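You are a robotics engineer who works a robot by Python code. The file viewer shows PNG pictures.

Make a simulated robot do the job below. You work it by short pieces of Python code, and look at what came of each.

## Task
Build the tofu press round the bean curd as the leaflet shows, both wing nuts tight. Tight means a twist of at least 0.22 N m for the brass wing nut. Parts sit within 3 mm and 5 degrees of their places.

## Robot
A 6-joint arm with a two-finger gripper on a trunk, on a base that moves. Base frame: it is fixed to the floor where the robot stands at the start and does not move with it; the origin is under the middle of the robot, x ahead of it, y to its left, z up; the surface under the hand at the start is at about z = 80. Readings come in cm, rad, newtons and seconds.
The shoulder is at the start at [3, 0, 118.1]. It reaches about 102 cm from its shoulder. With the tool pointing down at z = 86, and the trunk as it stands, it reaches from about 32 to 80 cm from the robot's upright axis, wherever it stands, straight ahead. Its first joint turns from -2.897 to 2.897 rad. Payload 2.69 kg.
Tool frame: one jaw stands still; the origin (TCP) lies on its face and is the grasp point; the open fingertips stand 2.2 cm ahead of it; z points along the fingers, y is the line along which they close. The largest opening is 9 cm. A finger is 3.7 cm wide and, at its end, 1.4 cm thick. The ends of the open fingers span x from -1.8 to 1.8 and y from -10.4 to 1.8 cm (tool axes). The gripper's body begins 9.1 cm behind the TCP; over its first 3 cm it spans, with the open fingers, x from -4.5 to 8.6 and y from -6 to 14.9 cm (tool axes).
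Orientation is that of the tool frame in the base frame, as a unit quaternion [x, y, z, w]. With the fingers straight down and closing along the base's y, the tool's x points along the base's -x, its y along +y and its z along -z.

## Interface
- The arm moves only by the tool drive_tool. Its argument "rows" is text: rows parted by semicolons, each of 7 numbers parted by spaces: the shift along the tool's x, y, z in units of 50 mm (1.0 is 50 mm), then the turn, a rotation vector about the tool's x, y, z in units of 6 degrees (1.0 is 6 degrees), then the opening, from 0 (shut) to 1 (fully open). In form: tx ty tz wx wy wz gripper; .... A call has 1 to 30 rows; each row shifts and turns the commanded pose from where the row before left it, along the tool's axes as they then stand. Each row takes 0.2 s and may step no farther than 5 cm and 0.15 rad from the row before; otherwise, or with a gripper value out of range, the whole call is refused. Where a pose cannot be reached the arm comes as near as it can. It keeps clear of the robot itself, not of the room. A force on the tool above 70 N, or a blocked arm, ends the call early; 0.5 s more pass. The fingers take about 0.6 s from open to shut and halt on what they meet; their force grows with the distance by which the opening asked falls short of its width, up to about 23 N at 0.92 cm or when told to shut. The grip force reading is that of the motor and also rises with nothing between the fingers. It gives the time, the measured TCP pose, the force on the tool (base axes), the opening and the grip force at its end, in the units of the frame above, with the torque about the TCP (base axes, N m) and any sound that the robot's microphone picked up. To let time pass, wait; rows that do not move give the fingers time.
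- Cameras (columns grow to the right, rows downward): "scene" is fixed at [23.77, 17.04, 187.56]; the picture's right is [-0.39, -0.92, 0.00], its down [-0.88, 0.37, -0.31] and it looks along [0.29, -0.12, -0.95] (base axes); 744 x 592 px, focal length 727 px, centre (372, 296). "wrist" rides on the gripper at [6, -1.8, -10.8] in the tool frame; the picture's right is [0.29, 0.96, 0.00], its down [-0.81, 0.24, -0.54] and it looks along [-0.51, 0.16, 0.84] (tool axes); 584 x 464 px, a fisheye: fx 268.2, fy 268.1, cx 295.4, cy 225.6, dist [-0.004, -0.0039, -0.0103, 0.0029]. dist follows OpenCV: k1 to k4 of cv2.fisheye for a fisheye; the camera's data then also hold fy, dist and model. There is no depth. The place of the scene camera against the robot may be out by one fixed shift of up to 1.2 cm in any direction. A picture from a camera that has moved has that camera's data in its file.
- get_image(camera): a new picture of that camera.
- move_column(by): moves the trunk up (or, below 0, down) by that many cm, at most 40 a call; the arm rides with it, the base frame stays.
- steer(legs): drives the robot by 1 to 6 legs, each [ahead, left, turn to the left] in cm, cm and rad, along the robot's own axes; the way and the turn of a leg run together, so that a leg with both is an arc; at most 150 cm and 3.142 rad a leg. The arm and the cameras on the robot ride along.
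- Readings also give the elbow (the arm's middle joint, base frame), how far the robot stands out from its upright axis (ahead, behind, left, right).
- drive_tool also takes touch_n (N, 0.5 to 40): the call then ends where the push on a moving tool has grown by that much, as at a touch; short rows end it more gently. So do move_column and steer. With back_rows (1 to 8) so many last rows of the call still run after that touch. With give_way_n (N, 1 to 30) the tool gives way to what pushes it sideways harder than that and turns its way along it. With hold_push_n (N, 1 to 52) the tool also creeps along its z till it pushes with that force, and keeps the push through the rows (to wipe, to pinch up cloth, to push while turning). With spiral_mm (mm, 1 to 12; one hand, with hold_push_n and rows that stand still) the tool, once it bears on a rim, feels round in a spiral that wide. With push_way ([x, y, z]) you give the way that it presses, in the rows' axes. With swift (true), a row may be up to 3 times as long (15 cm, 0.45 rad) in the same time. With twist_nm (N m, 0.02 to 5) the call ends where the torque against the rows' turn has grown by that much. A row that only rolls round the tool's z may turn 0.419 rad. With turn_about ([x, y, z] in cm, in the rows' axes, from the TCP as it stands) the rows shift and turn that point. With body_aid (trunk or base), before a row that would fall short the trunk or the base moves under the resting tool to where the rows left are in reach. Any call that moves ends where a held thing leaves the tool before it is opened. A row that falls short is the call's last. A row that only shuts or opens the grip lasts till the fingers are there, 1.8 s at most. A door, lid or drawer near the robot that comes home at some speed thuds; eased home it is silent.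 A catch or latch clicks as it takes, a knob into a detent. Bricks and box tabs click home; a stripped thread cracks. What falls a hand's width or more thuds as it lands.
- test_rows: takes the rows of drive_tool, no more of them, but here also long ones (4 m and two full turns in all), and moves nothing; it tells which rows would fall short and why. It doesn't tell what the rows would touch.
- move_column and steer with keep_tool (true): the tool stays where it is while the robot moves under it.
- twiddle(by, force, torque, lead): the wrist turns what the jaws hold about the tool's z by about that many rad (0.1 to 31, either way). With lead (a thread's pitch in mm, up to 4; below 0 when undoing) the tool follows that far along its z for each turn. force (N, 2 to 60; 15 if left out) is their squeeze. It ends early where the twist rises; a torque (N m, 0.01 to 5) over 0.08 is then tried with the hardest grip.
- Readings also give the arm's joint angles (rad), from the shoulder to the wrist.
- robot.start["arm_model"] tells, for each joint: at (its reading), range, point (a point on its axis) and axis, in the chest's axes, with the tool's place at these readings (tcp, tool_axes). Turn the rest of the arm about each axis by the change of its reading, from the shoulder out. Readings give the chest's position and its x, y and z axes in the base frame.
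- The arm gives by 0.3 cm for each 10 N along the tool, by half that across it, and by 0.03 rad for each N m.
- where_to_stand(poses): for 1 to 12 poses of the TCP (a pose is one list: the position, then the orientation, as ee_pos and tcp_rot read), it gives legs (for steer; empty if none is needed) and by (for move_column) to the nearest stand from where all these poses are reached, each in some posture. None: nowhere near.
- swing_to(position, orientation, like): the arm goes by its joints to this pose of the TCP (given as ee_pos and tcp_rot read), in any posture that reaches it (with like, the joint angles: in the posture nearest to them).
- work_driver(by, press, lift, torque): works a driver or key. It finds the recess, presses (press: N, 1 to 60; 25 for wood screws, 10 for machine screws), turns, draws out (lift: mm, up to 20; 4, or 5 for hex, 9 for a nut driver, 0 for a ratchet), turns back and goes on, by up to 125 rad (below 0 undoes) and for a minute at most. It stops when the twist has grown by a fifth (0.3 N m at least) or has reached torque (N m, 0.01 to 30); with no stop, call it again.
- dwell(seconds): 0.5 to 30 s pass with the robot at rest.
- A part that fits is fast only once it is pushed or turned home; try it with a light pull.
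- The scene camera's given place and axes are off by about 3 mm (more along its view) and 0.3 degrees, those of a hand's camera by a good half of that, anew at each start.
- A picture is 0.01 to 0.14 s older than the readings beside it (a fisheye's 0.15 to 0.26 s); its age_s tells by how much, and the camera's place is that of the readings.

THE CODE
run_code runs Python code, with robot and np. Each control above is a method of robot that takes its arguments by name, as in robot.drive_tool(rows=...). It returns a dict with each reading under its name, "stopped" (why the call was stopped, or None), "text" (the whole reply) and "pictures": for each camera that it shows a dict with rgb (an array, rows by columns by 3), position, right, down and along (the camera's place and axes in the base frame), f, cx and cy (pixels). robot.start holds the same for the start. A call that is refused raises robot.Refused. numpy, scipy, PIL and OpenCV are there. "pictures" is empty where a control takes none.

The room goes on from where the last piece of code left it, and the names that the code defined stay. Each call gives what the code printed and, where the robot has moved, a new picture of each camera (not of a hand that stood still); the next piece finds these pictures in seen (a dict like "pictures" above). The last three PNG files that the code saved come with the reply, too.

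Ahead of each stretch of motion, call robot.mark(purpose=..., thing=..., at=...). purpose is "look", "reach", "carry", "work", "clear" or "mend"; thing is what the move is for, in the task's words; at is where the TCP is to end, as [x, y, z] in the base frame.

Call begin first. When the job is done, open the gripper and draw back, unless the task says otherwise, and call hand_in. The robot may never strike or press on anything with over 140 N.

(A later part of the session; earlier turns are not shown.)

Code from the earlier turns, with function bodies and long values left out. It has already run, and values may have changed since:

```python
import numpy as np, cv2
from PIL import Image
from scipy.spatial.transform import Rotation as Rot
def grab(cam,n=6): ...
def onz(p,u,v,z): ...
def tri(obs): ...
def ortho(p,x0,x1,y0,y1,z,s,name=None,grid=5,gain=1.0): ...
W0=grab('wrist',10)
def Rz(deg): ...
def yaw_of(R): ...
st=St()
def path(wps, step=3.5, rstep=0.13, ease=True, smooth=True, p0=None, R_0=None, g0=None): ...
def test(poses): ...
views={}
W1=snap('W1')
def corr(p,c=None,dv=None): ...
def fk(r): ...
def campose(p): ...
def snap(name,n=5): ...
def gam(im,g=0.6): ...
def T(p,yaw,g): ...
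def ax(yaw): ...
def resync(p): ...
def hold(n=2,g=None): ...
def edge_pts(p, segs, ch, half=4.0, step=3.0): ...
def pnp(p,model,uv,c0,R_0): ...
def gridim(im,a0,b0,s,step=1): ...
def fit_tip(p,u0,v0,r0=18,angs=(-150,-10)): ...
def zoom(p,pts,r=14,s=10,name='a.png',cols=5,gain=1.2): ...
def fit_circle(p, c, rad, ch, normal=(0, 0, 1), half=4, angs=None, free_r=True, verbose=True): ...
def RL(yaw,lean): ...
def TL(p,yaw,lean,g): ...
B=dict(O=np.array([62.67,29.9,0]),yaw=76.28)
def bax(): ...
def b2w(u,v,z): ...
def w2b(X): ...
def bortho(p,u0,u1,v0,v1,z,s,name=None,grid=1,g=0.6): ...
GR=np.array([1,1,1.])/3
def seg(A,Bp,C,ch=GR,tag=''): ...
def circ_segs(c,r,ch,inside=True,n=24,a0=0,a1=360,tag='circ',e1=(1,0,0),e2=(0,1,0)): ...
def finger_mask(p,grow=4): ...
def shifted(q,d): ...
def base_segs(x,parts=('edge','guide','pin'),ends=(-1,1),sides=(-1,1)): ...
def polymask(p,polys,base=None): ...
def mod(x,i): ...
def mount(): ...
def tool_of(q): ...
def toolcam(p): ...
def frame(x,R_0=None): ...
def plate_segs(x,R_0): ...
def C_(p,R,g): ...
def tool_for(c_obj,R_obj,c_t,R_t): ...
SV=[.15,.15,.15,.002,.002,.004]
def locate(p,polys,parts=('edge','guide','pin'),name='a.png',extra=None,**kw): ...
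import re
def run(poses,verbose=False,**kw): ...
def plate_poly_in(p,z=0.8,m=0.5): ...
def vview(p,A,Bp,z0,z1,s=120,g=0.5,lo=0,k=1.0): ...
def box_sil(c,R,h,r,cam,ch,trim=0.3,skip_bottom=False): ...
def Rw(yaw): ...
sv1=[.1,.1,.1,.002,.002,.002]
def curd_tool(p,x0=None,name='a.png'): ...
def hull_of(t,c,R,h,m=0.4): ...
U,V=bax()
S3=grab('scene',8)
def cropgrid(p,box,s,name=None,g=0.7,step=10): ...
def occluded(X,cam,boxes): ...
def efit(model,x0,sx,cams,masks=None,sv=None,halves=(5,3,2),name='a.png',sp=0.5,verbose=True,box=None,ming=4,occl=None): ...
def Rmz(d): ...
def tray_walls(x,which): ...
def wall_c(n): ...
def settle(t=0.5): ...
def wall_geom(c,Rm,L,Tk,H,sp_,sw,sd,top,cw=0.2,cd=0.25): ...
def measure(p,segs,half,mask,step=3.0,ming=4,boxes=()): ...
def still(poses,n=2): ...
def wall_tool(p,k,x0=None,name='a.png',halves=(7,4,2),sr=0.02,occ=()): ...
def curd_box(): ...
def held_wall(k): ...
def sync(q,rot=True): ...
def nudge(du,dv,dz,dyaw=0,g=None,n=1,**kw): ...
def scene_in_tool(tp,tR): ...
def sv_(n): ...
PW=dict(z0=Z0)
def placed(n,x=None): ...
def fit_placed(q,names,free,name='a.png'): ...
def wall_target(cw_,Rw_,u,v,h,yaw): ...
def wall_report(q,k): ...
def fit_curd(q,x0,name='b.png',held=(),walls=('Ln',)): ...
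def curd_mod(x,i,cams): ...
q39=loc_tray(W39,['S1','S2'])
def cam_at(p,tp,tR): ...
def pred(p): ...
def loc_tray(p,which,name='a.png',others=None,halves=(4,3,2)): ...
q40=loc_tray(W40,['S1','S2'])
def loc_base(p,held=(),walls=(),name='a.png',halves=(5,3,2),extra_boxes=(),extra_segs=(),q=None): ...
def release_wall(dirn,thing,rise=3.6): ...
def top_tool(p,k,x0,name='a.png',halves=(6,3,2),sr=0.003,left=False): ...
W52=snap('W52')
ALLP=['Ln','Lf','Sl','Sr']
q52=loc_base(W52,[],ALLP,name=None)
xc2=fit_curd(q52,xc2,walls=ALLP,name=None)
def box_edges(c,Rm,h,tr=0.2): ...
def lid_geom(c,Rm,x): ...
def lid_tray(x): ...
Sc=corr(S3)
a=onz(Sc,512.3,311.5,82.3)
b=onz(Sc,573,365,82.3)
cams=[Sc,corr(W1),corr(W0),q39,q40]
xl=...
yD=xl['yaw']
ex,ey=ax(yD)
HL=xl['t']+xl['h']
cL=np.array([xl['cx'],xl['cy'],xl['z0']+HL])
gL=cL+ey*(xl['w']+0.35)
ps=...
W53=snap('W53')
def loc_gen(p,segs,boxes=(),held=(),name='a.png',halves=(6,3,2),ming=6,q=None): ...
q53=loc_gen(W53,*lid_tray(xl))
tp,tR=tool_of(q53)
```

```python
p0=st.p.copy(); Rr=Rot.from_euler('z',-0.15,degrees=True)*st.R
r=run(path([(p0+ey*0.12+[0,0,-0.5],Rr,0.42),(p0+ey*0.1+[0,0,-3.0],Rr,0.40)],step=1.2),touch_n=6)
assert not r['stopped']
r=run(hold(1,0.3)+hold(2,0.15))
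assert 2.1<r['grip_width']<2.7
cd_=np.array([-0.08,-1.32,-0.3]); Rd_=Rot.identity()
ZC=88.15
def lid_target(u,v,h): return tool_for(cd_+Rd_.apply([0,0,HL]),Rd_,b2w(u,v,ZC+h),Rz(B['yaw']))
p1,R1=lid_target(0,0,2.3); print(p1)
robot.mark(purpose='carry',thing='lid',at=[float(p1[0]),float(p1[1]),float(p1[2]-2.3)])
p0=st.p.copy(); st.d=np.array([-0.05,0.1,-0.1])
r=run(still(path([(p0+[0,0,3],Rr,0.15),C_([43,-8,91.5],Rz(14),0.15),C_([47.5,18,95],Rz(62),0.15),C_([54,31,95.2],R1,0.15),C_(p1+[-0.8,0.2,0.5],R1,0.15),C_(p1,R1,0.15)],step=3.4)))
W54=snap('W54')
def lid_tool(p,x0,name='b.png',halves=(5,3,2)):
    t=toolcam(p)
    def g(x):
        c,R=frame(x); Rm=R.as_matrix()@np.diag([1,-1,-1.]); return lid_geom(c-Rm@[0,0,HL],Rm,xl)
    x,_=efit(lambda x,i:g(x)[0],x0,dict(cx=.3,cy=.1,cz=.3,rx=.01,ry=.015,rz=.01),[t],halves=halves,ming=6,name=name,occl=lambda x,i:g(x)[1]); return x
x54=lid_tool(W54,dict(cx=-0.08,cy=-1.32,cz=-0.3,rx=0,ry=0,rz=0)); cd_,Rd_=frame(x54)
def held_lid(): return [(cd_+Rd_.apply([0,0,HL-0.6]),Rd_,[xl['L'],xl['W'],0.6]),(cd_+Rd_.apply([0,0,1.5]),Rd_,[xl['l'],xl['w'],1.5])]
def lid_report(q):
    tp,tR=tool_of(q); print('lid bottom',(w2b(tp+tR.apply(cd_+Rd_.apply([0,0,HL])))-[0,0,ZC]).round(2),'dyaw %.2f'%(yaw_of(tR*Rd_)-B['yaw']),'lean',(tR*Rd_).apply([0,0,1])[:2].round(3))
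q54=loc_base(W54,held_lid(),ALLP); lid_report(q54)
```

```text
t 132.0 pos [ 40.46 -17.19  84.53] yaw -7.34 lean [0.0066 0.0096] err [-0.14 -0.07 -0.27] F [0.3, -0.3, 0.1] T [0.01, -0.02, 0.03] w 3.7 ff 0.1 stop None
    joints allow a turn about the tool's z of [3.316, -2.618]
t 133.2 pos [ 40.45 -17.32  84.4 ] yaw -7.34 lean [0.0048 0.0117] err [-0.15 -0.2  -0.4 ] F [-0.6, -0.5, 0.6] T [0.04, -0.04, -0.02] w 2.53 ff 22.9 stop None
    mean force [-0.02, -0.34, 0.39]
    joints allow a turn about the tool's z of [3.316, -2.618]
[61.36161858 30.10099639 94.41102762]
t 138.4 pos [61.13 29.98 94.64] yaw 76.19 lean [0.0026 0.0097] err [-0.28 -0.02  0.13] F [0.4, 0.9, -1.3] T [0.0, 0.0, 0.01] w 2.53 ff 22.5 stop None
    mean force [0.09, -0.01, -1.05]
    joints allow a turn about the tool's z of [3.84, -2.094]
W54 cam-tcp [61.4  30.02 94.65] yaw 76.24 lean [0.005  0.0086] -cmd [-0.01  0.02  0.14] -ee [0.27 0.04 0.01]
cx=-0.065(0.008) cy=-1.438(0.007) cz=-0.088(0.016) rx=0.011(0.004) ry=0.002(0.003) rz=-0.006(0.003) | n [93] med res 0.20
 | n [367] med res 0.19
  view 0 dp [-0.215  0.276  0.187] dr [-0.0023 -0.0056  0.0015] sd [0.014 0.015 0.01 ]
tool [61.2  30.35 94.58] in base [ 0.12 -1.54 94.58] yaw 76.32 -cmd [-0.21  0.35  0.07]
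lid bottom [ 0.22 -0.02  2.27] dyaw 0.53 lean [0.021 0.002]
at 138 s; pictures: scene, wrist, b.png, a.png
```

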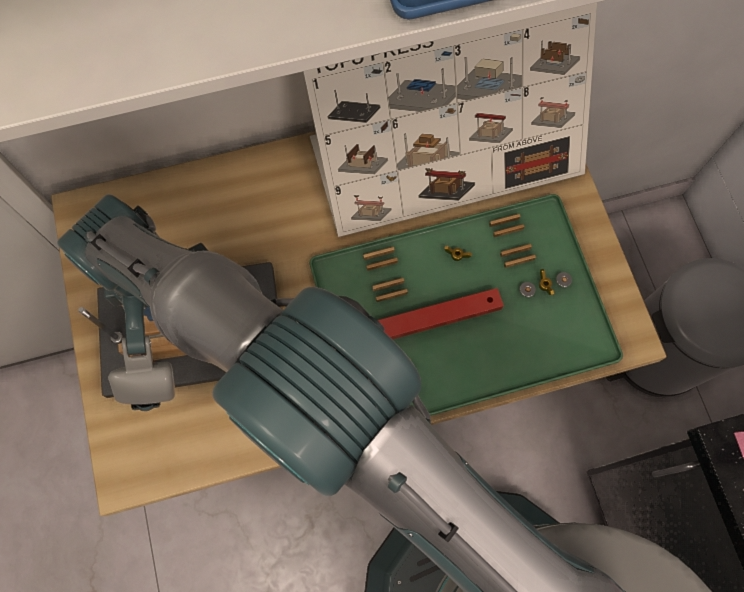

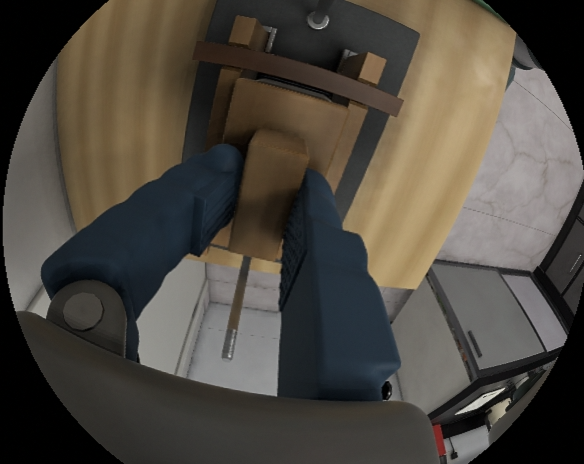

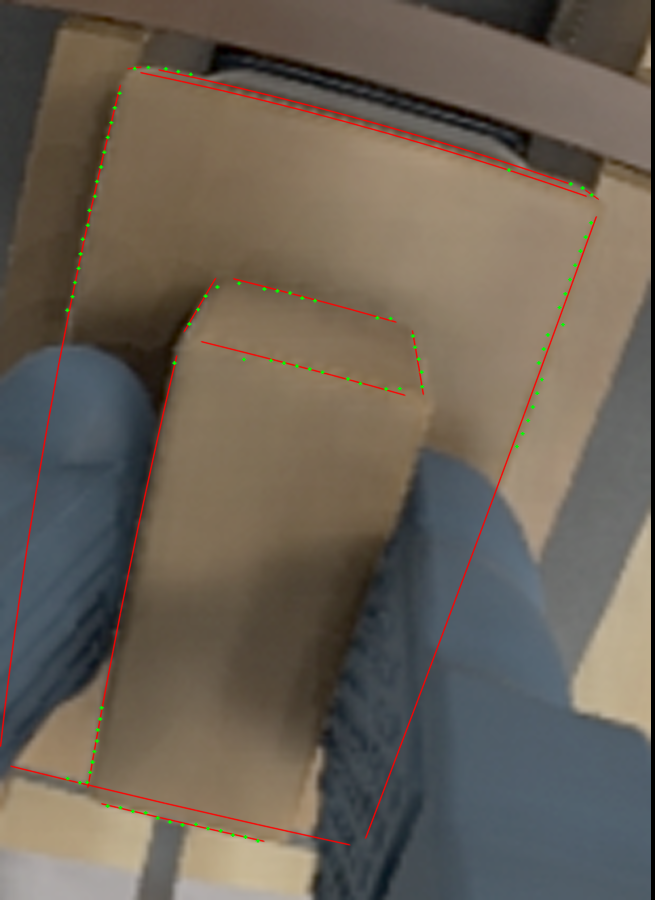

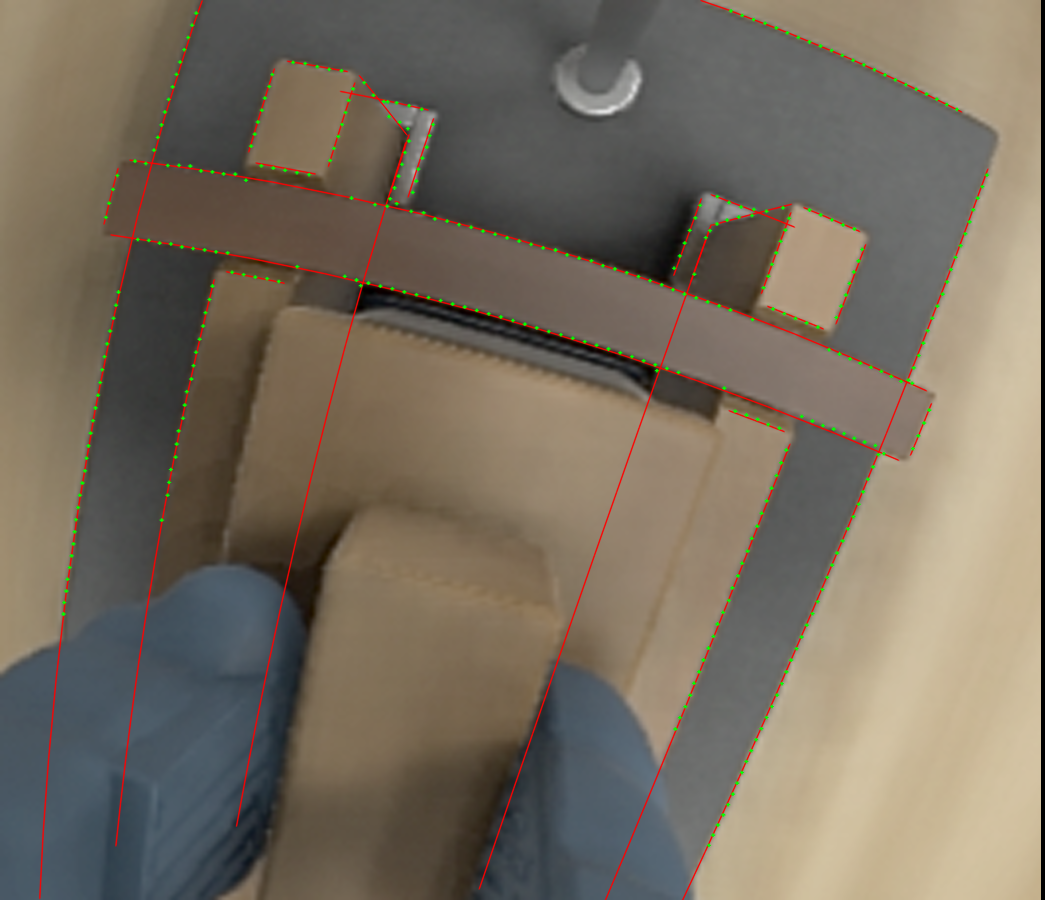

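```python
sync(q54,rot=False)
p0=st.p.copy(); Rn=Rot.from_euler('z',-0.1,degrees=True)*st.R
r=run(still([(p0-0.09*U+[0,0,-0.25],Rn,0.15),(p0-0.09*U+[0,0,-0.55],Rn,0.15)]),touch_n=4)
W55=snap('W55')
x55=lid_tool(W55,x54,halves=(3,2)); cd_,Rd_=frame(x55)
q55=loc_base(W55,held_lid(),ALLP,name=None); lid_report(q55)
bortho(q55,-9,6,-7,7,89.65,65,'a.png')
```

```text
t 139.4 pos [61.18 29.8  94.15] yaw 76.19 lean [0.0026 0.0097] err [-0.21 -0.11  0.19] F [1.0, 1.2, 0.1] T [-0.01, 0.0, -0.03] w 2.53 ff 22.9 stop None
    mean force [0.3, 0.04, -0.47]
    joints allow a turn about the tool's z of [3.84, -2.094]
W55 cam-tcp [61.43 29.95 94.21] yaw 76.16 lean [0.0022 0.0088] -cmd [0.04 0.04 0.25] -ee [0.25 0.15 0.06]
cx=-0.058(0.008) cy=-1.436(0.007) cz=-0.113(0.016) rx=0.011(0.004) ry=0.003(0.002) rz=-0.005(0.002) | n [97] med res 0.24
 | n [365] med res 0.15
  view 0 dp [-0.07  -0.263 -0.012] dr [-0.0037 -0.0063  0.0016] sd [0.013 0.011 0.009]
tool [61.16 29.96 94.  ] in base [-0.26 -1.48 94.  ] yaw 76.25 -cmd [-0.23  0.05  0.04]
lid bottom [-0.18  0.03  1.71] dyaw 0.43 lean [ 0.018 -0.   ]
at 139 s; pictures: scene, wrist, b.png, a.png
```

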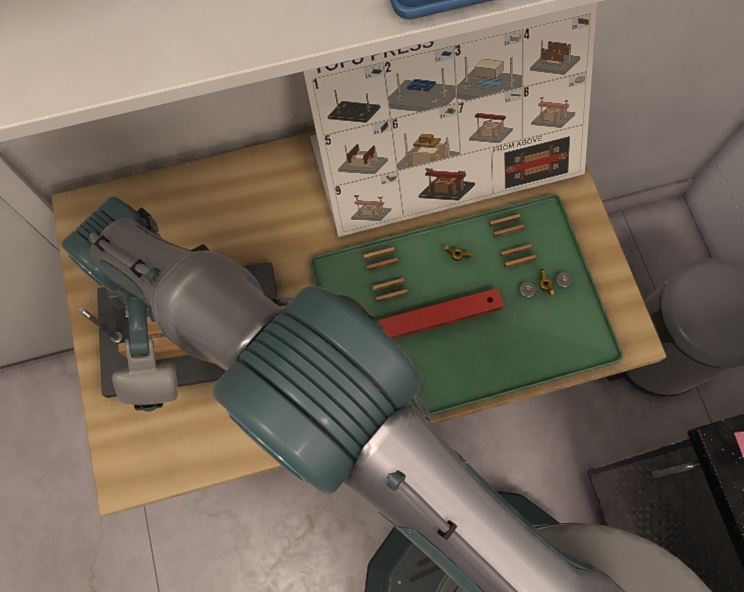

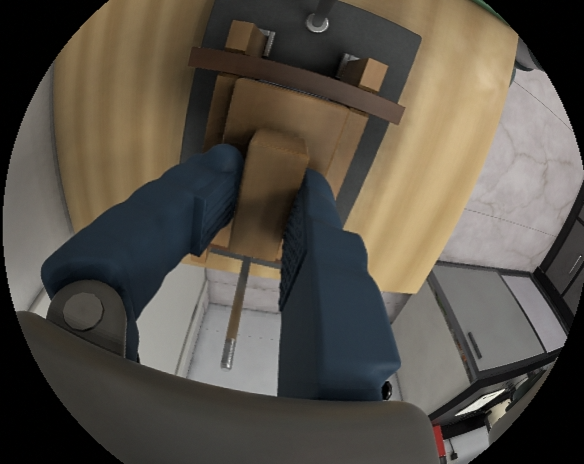

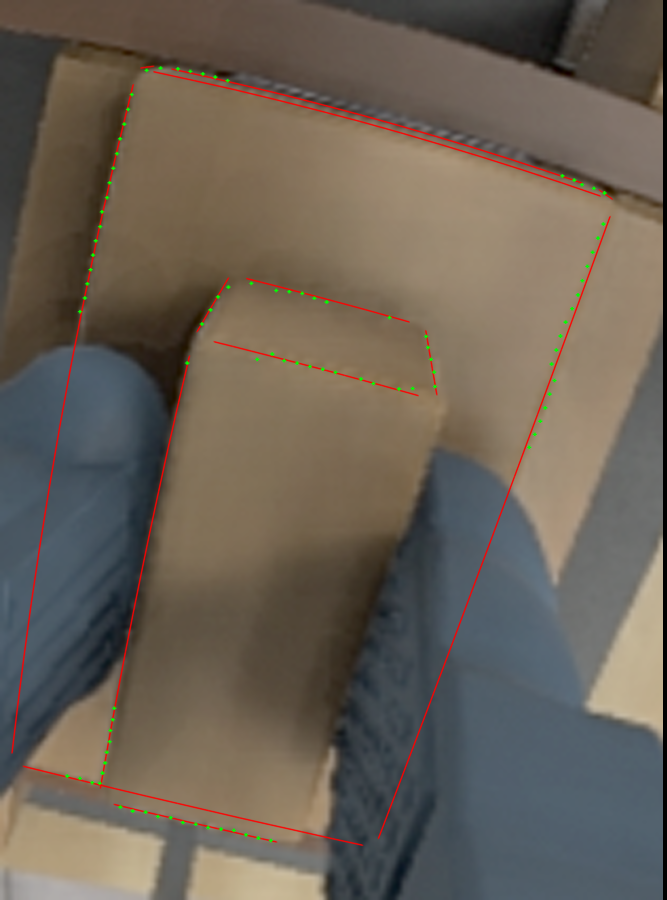

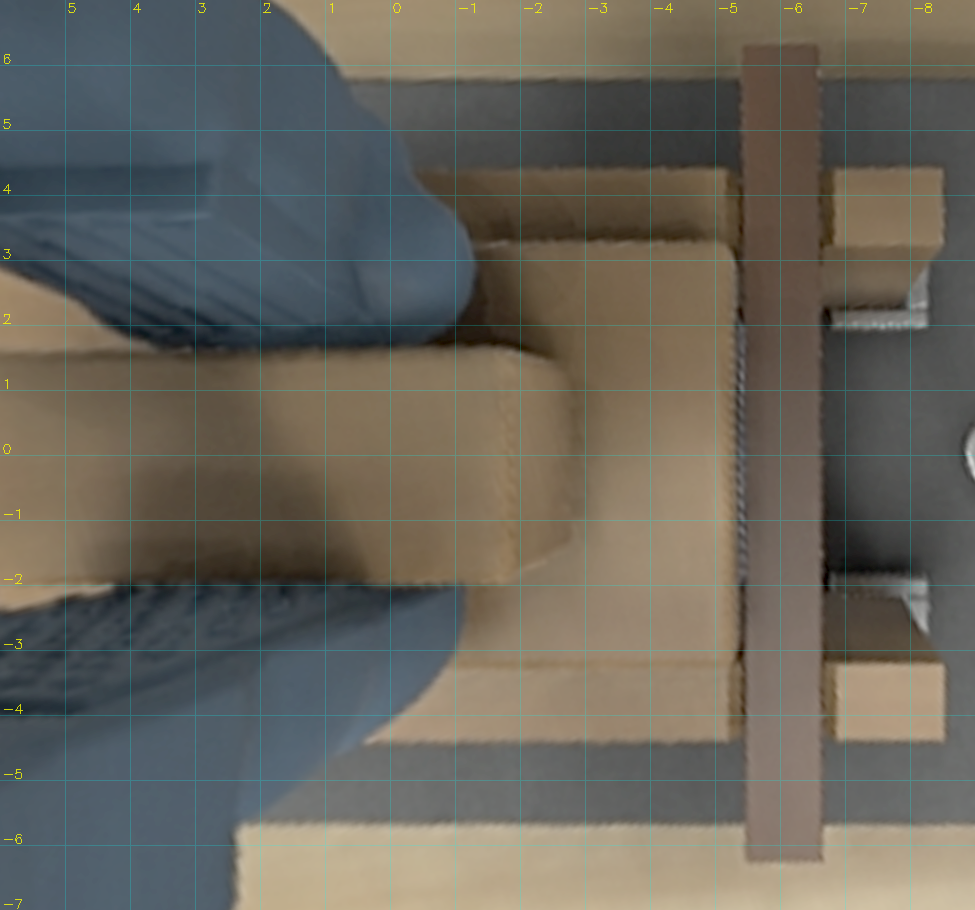

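```python
p0=st.p.copy(); dp=0.15*U-0.02*V
r=run(still([(p0+dp+[0,0,-z],st.R,0.15) for z in(0.0,0.2,0.5,0.8,1.1,1.4,1.6,1.8,2.0,2.2)]),touch_n=4)
W56=snap('W56')
x56=lid_tool(W56,x55,halves=(3,2),name=None); 
q56=loc_base(W56,held_lid(),ALLP,name=None); lid_report(q56)
bortho(q56,-9,6,-7,7,89.5,65,'a.png')
```

```text
t 142.1 pos [61.13 30.02 92.33] yaw 76.19 lean [0.0026 0.0097] err [-0.28 -0.04  0.57] F [-0.2, -0.2, -1.3] T [-0.03, 0.02, 0.02] w 2.53 ff 23.0 stop stopped in row 11: the force on the tool changed by as much as was asked; the commanded pose now lies on the row's line, as far along as the tool got
    joints allow a turn about the tool's z of [3.84, -2.094]
    stopped in row 11 the force on the tool changed by as much as was asked; the commanded pose now lies on the row's line, as far along as the tool got
W56 cam-tcp [61.31 30.03 92.35] yaw 76.23 lean [0.0029 0.0078] -cmd [-0.1  -0.03  0.59] -ee [0.18 0.01 0.02]
cx=-0.067(0.010) cy=-1.439(0.008) cz=-0.069(0.015) rx=-0.019(0.004) ry=-0.007(0.003) rz=-0.006(0.003) | n [89] med res 0.23
 | n [457] med res 0.19
  view 0 dp [-0.124 -0.206  0.427] dr [-0.0043 -0.0062  0.0013] sd [0.01  0.01  0.007]
tool [61.13 30.16 92.23] in base [-8.000e-02 -1.560e+00  9.223e+01] yaw 76.30 -cmd [-0.28  0.1   0.47]
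lid bottom [-0.   -0.05 -0.05] dyaw 0.48 lean [ 0.019 -0.002]
at 142 s; pictures: scene, wrist, a.png
```

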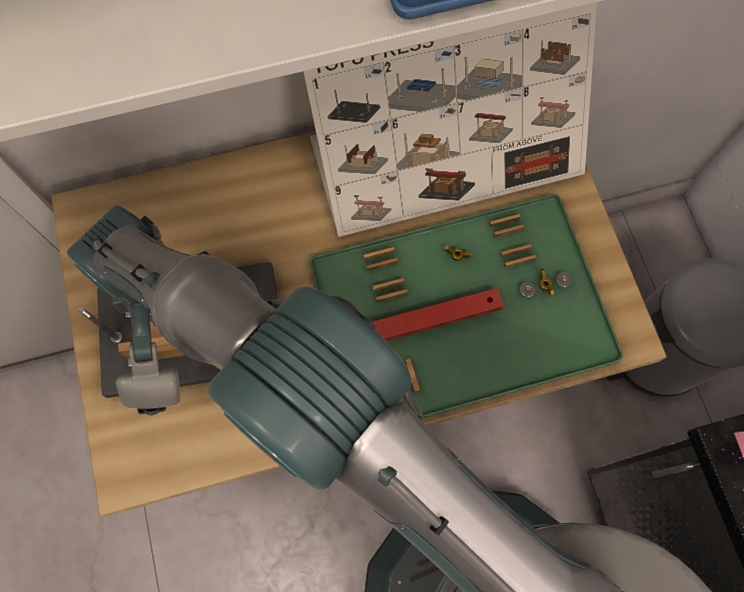

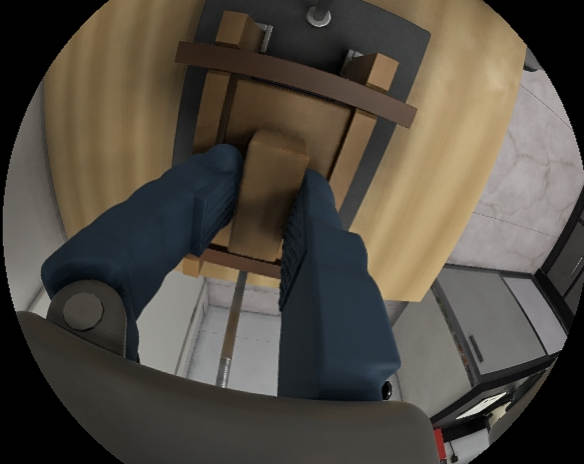

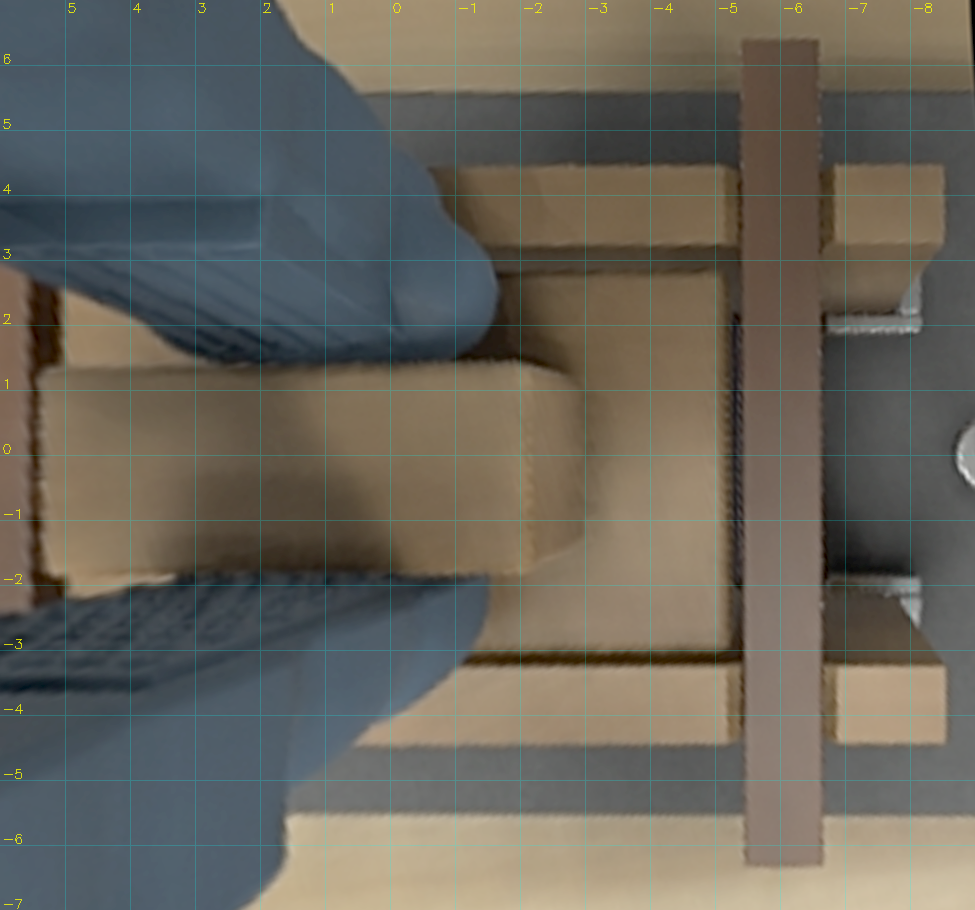

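```python
import inspect
print(st.p, st.g, st.d, yaw_of(st.R))
print(list(views.keys()))
```

```text
[61.40659689 30.06404226 91.76102762] 0.15 [-0.21355172  0.3514465   0.07210086] 76.01911840312836
['W0', 'W1', 'W2', 'S', 'W3', 'W4', 'W5', 'W6', 'W7', 'W8', 'W9', 'W10', 'W11', 'W12', 'W13', 'W14', 'W15', 'W16', 'W17', 'W18', 'W19', 'W20', 'W21', 'W22', 'W23', 'W24', 'W25', 'W26', 'W27', 'W28', 'W29', 'W30', 'W31', 'W32', 'W33', 'W34', 'W35', 'W36', 'W37', 'W38', 'W39', 'W40', 'W41', 'W42', 'W43', 'W44', 'W45', 'W46', 'W47', 'W48', 'W49', 'W50', 'W51', 'W52', 'W53', 'W54', 'W55', 'W56']
at 142 s; pictures: none, as the robot has not moved
```

```python
ps=grab('scene',5); Image.fromarray(ps['rgb']).resize((1488,1184),Image.BICUBIC).save('s.png')
pw=grab('wrist',5); Image.fromarray(gam(pw['rgb'])).resize((1168,928),Image.BICUBIC).save('w.png')
```

```text
at 142 s; pictures: s.png, w.png
```

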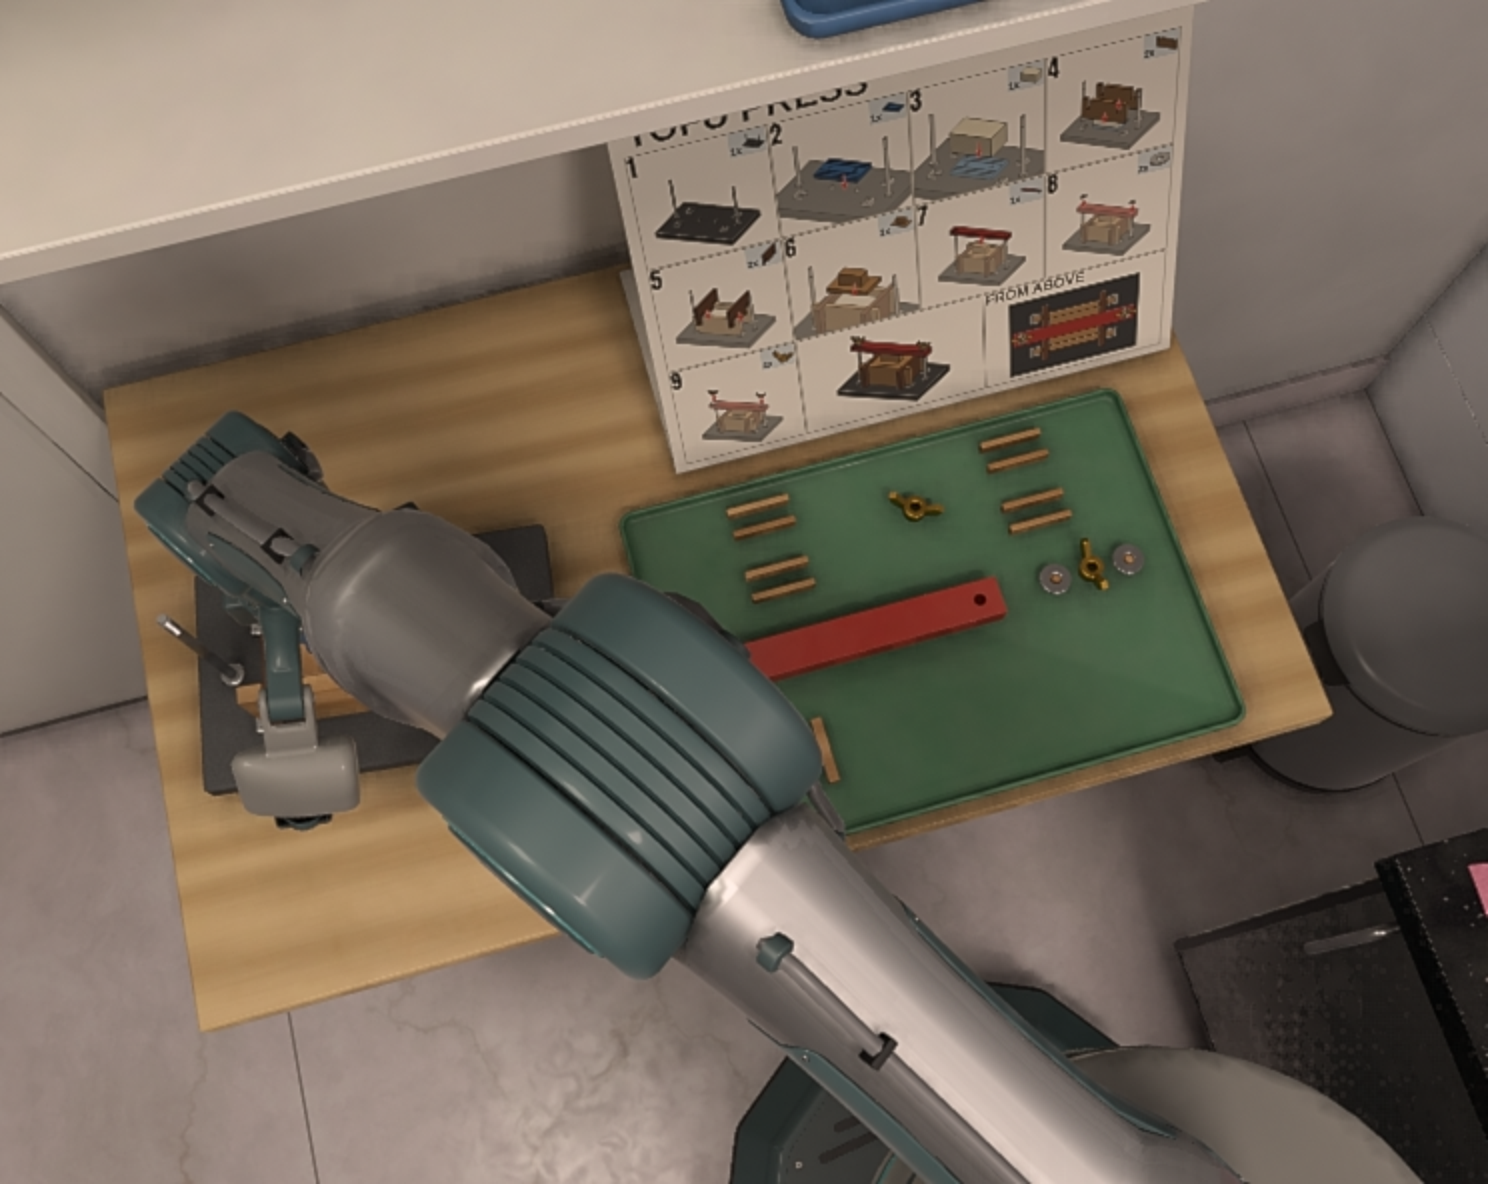

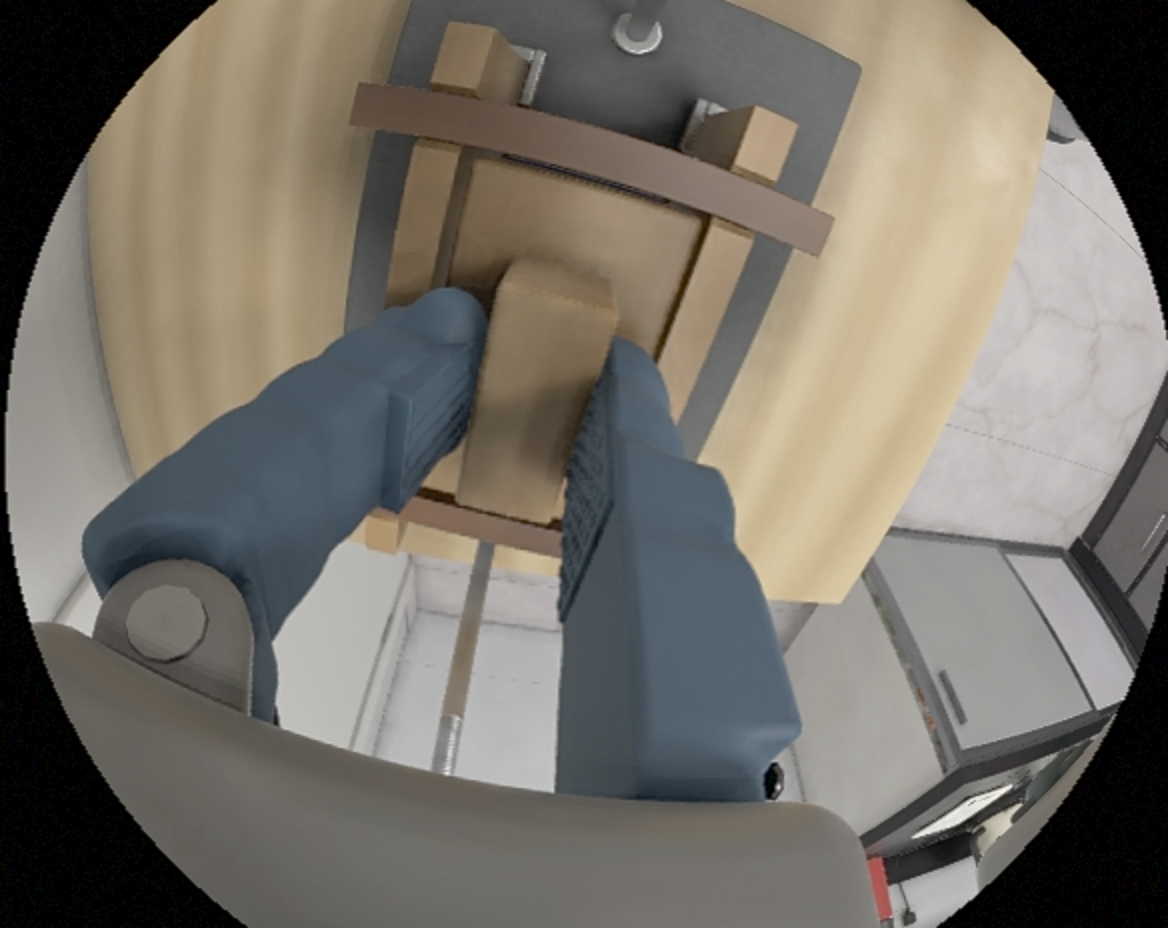

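```python
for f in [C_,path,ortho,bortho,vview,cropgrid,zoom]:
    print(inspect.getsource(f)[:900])
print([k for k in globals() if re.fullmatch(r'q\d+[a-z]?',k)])
for k in views:
    p=views[k]
    if 'tp' in p and p['tp'][1]<15: print(k,p['tp'].round(1),'yaw %.0f'%yaw_of(p['tR']),p['position'].round(1),round(p.get('w',9),1))
print(SV,sv1,GR)
```

```text
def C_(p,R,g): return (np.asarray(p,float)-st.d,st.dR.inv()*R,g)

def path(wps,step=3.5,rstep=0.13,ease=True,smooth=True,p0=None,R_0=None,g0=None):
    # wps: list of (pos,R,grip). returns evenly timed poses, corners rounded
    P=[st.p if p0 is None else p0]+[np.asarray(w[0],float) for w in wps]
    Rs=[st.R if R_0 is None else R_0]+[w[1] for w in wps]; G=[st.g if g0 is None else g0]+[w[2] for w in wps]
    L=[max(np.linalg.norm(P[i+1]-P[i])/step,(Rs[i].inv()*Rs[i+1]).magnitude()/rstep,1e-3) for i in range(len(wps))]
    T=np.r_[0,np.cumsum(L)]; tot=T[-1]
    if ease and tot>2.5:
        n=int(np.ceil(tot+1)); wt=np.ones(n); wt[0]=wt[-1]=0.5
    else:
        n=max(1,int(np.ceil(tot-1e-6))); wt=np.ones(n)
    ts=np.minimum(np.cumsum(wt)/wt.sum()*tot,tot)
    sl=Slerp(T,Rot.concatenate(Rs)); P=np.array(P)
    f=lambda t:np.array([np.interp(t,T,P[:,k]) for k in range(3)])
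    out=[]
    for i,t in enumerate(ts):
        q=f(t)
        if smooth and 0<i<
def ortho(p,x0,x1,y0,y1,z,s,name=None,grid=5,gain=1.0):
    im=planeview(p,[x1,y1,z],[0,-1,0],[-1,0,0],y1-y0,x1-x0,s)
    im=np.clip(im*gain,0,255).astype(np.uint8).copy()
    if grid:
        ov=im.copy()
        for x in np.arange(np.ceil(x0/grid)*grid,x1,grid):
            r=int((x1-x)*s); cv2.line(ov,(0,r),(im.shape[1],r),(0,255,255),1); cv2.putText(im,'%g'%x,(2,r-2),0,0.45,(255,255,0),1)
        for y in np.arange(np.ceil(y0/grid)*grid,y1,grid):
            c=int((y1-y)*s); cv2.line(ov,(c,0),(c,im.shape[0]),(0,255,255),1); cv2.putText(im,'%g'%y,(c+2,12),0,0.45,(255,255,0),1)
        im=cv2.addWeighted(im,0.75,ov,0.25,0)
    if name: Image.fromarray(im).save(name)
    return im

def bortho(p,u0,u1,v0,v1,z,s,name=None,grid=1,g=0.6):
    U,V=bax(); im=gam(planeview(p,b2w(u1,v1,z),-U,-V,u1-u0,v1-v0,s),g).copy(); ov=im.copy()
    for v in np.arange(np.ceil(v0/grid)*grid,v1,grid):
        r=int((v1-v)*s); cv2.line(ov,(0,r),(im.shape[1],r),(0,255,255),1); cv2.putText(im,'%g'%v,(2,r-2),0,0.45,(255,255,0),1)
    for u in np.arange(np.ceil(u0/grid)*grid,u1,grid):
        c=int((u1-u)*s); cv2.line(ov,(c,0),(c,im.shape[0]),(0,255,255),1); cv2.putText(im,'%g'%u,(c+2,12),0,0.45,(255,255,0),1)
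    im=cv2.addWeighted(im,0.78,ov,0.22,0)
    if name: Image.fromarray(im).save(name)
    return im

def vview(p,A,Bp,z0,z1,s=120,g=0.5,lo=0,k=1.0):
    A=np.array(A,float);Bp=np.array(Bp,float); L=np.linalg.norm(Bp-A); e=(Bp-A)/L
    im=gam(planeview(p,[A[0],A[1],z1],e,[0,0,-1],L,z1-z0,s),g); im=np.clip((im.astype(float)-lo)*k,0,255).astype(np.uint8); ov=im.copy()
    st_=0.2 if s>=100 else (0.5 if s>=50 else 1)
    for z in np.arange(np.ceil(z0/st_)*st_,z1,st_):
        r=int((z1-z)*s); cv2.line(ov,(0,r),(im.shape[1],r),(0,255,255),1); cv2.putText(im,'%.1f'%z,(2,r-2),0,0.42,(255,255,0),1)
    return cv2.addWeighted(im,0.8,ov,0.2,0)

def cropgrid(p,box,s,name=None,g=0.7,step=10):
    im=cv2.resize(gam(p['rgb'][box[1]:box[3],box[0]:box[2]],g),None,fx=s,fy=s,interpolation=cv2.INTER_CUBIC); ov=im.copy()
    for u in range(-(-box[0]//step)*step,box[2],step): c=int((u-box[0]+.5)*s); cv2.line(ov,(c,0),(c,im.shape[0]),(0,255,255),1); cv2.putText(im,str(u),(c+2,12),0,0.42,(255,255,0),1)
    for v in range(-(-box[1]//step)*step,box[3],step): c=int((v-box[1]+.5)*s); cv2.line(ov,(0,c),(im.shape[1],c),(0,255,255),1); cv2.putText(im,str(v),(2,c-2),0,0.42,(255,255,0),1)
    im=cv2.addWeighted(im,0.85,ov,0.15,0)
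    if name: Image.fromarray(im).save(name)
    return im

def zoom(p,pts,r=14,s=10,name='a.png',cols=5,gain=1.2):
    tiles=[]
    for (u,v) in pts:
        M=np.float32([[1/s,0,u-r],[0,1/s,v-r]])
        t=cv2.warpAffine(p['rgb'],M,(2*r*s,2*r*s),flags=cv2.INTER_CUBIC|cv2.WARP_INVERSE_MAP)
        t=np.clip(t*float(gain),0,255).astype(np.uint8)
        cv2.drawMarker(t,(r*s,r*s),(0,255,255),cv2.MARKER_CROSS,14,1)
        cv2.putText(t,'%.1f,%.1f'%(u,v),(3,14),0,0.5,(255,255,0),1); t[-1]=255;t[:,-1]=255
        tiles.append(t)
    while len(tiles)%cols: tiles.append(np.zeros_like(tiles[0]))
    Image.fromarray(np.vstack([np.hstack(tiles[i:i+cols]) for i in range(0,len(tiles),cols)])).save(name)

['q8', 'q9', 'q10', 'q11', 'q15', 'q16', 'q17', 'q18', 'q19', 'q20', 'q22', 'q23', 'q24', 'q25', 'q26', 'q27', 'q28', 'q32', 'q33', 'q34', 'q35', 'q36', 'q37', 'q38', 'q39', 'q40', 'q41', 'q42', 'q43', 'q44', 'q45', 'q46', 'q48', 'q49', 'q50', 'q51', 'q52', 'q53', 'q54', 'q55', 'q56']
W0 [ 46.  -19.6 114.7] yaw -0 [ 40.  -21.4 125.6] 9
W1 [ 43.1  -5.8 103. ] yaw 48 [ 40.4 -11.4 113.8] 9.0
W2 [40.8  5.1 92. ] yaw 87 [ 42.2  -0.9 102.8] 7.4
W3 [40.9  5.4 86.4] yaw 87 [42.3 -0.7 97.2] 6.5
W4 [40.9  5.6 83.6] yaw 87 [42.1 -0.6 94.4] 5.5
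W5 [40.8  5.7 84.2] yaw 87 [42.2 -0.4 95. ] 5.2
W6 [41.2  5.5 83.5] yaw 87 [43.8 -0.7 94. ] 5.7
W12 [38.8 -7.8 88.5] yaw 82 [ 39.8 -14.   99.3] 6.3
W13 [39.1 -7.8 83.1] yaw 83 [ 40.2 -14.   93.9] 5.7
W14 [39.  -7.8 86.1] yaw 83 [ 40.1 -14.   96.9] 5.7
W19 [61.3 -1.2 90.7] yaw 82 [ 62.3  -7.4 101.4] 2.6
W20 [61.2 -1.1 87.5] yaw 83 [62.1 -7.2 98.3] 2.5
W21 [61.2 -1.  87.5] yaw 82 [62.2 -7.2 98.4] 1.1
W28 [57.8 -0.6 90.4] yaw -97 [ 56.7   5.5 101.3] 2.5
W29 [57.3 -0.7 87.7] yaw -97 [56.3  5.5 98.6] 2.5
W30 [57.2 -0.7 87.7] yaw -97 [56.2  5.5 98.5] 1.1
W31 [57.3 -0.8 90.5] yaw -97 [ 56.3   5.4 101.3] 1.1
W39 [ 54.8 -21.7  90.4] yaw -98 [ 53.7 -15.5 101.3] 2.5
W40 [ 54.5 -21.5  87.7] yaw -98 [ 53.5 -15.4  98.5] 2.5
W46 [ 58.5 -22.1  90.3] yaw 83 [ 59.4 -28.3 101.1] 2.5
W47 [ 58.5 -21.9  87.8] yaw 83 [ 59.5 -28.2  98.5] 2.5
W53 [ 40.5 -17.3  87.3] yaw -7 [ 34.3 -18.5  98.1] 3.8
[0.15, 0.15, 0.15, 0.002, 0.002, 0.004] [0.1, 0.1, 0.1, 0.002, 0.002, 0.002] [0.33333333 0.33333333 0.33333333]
at 142 s; pictures: none, as the robot has not moved
```

```python
def sheet(names,s=1.4,cols=2,name='a.png',g=0.7):
    T=[cv2.resize(gam(views[n]['rgb'],g),None,fx=s,fy=s,interpolation=cv2.INTER_CUBIC) for n in names]
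    for t,n in zip(T,names): cv2.putText(t,n,(5,20),0,0.7,(255,255,0),2)
    while len(T)%cols: T.append(np.zeros_like(T[0]))
    Image.fromarray(np.vstack([np.hstack(T[i:i+cols]) for i in range(0,len(T),cols)])).save(name)
sheet(['W1','W13','W20','W29'],name='a.png')
sheet(['W39','W40','W47','W53'],name='b.png')
```

```text
at 142 s; pictures: a.png, b.png
```

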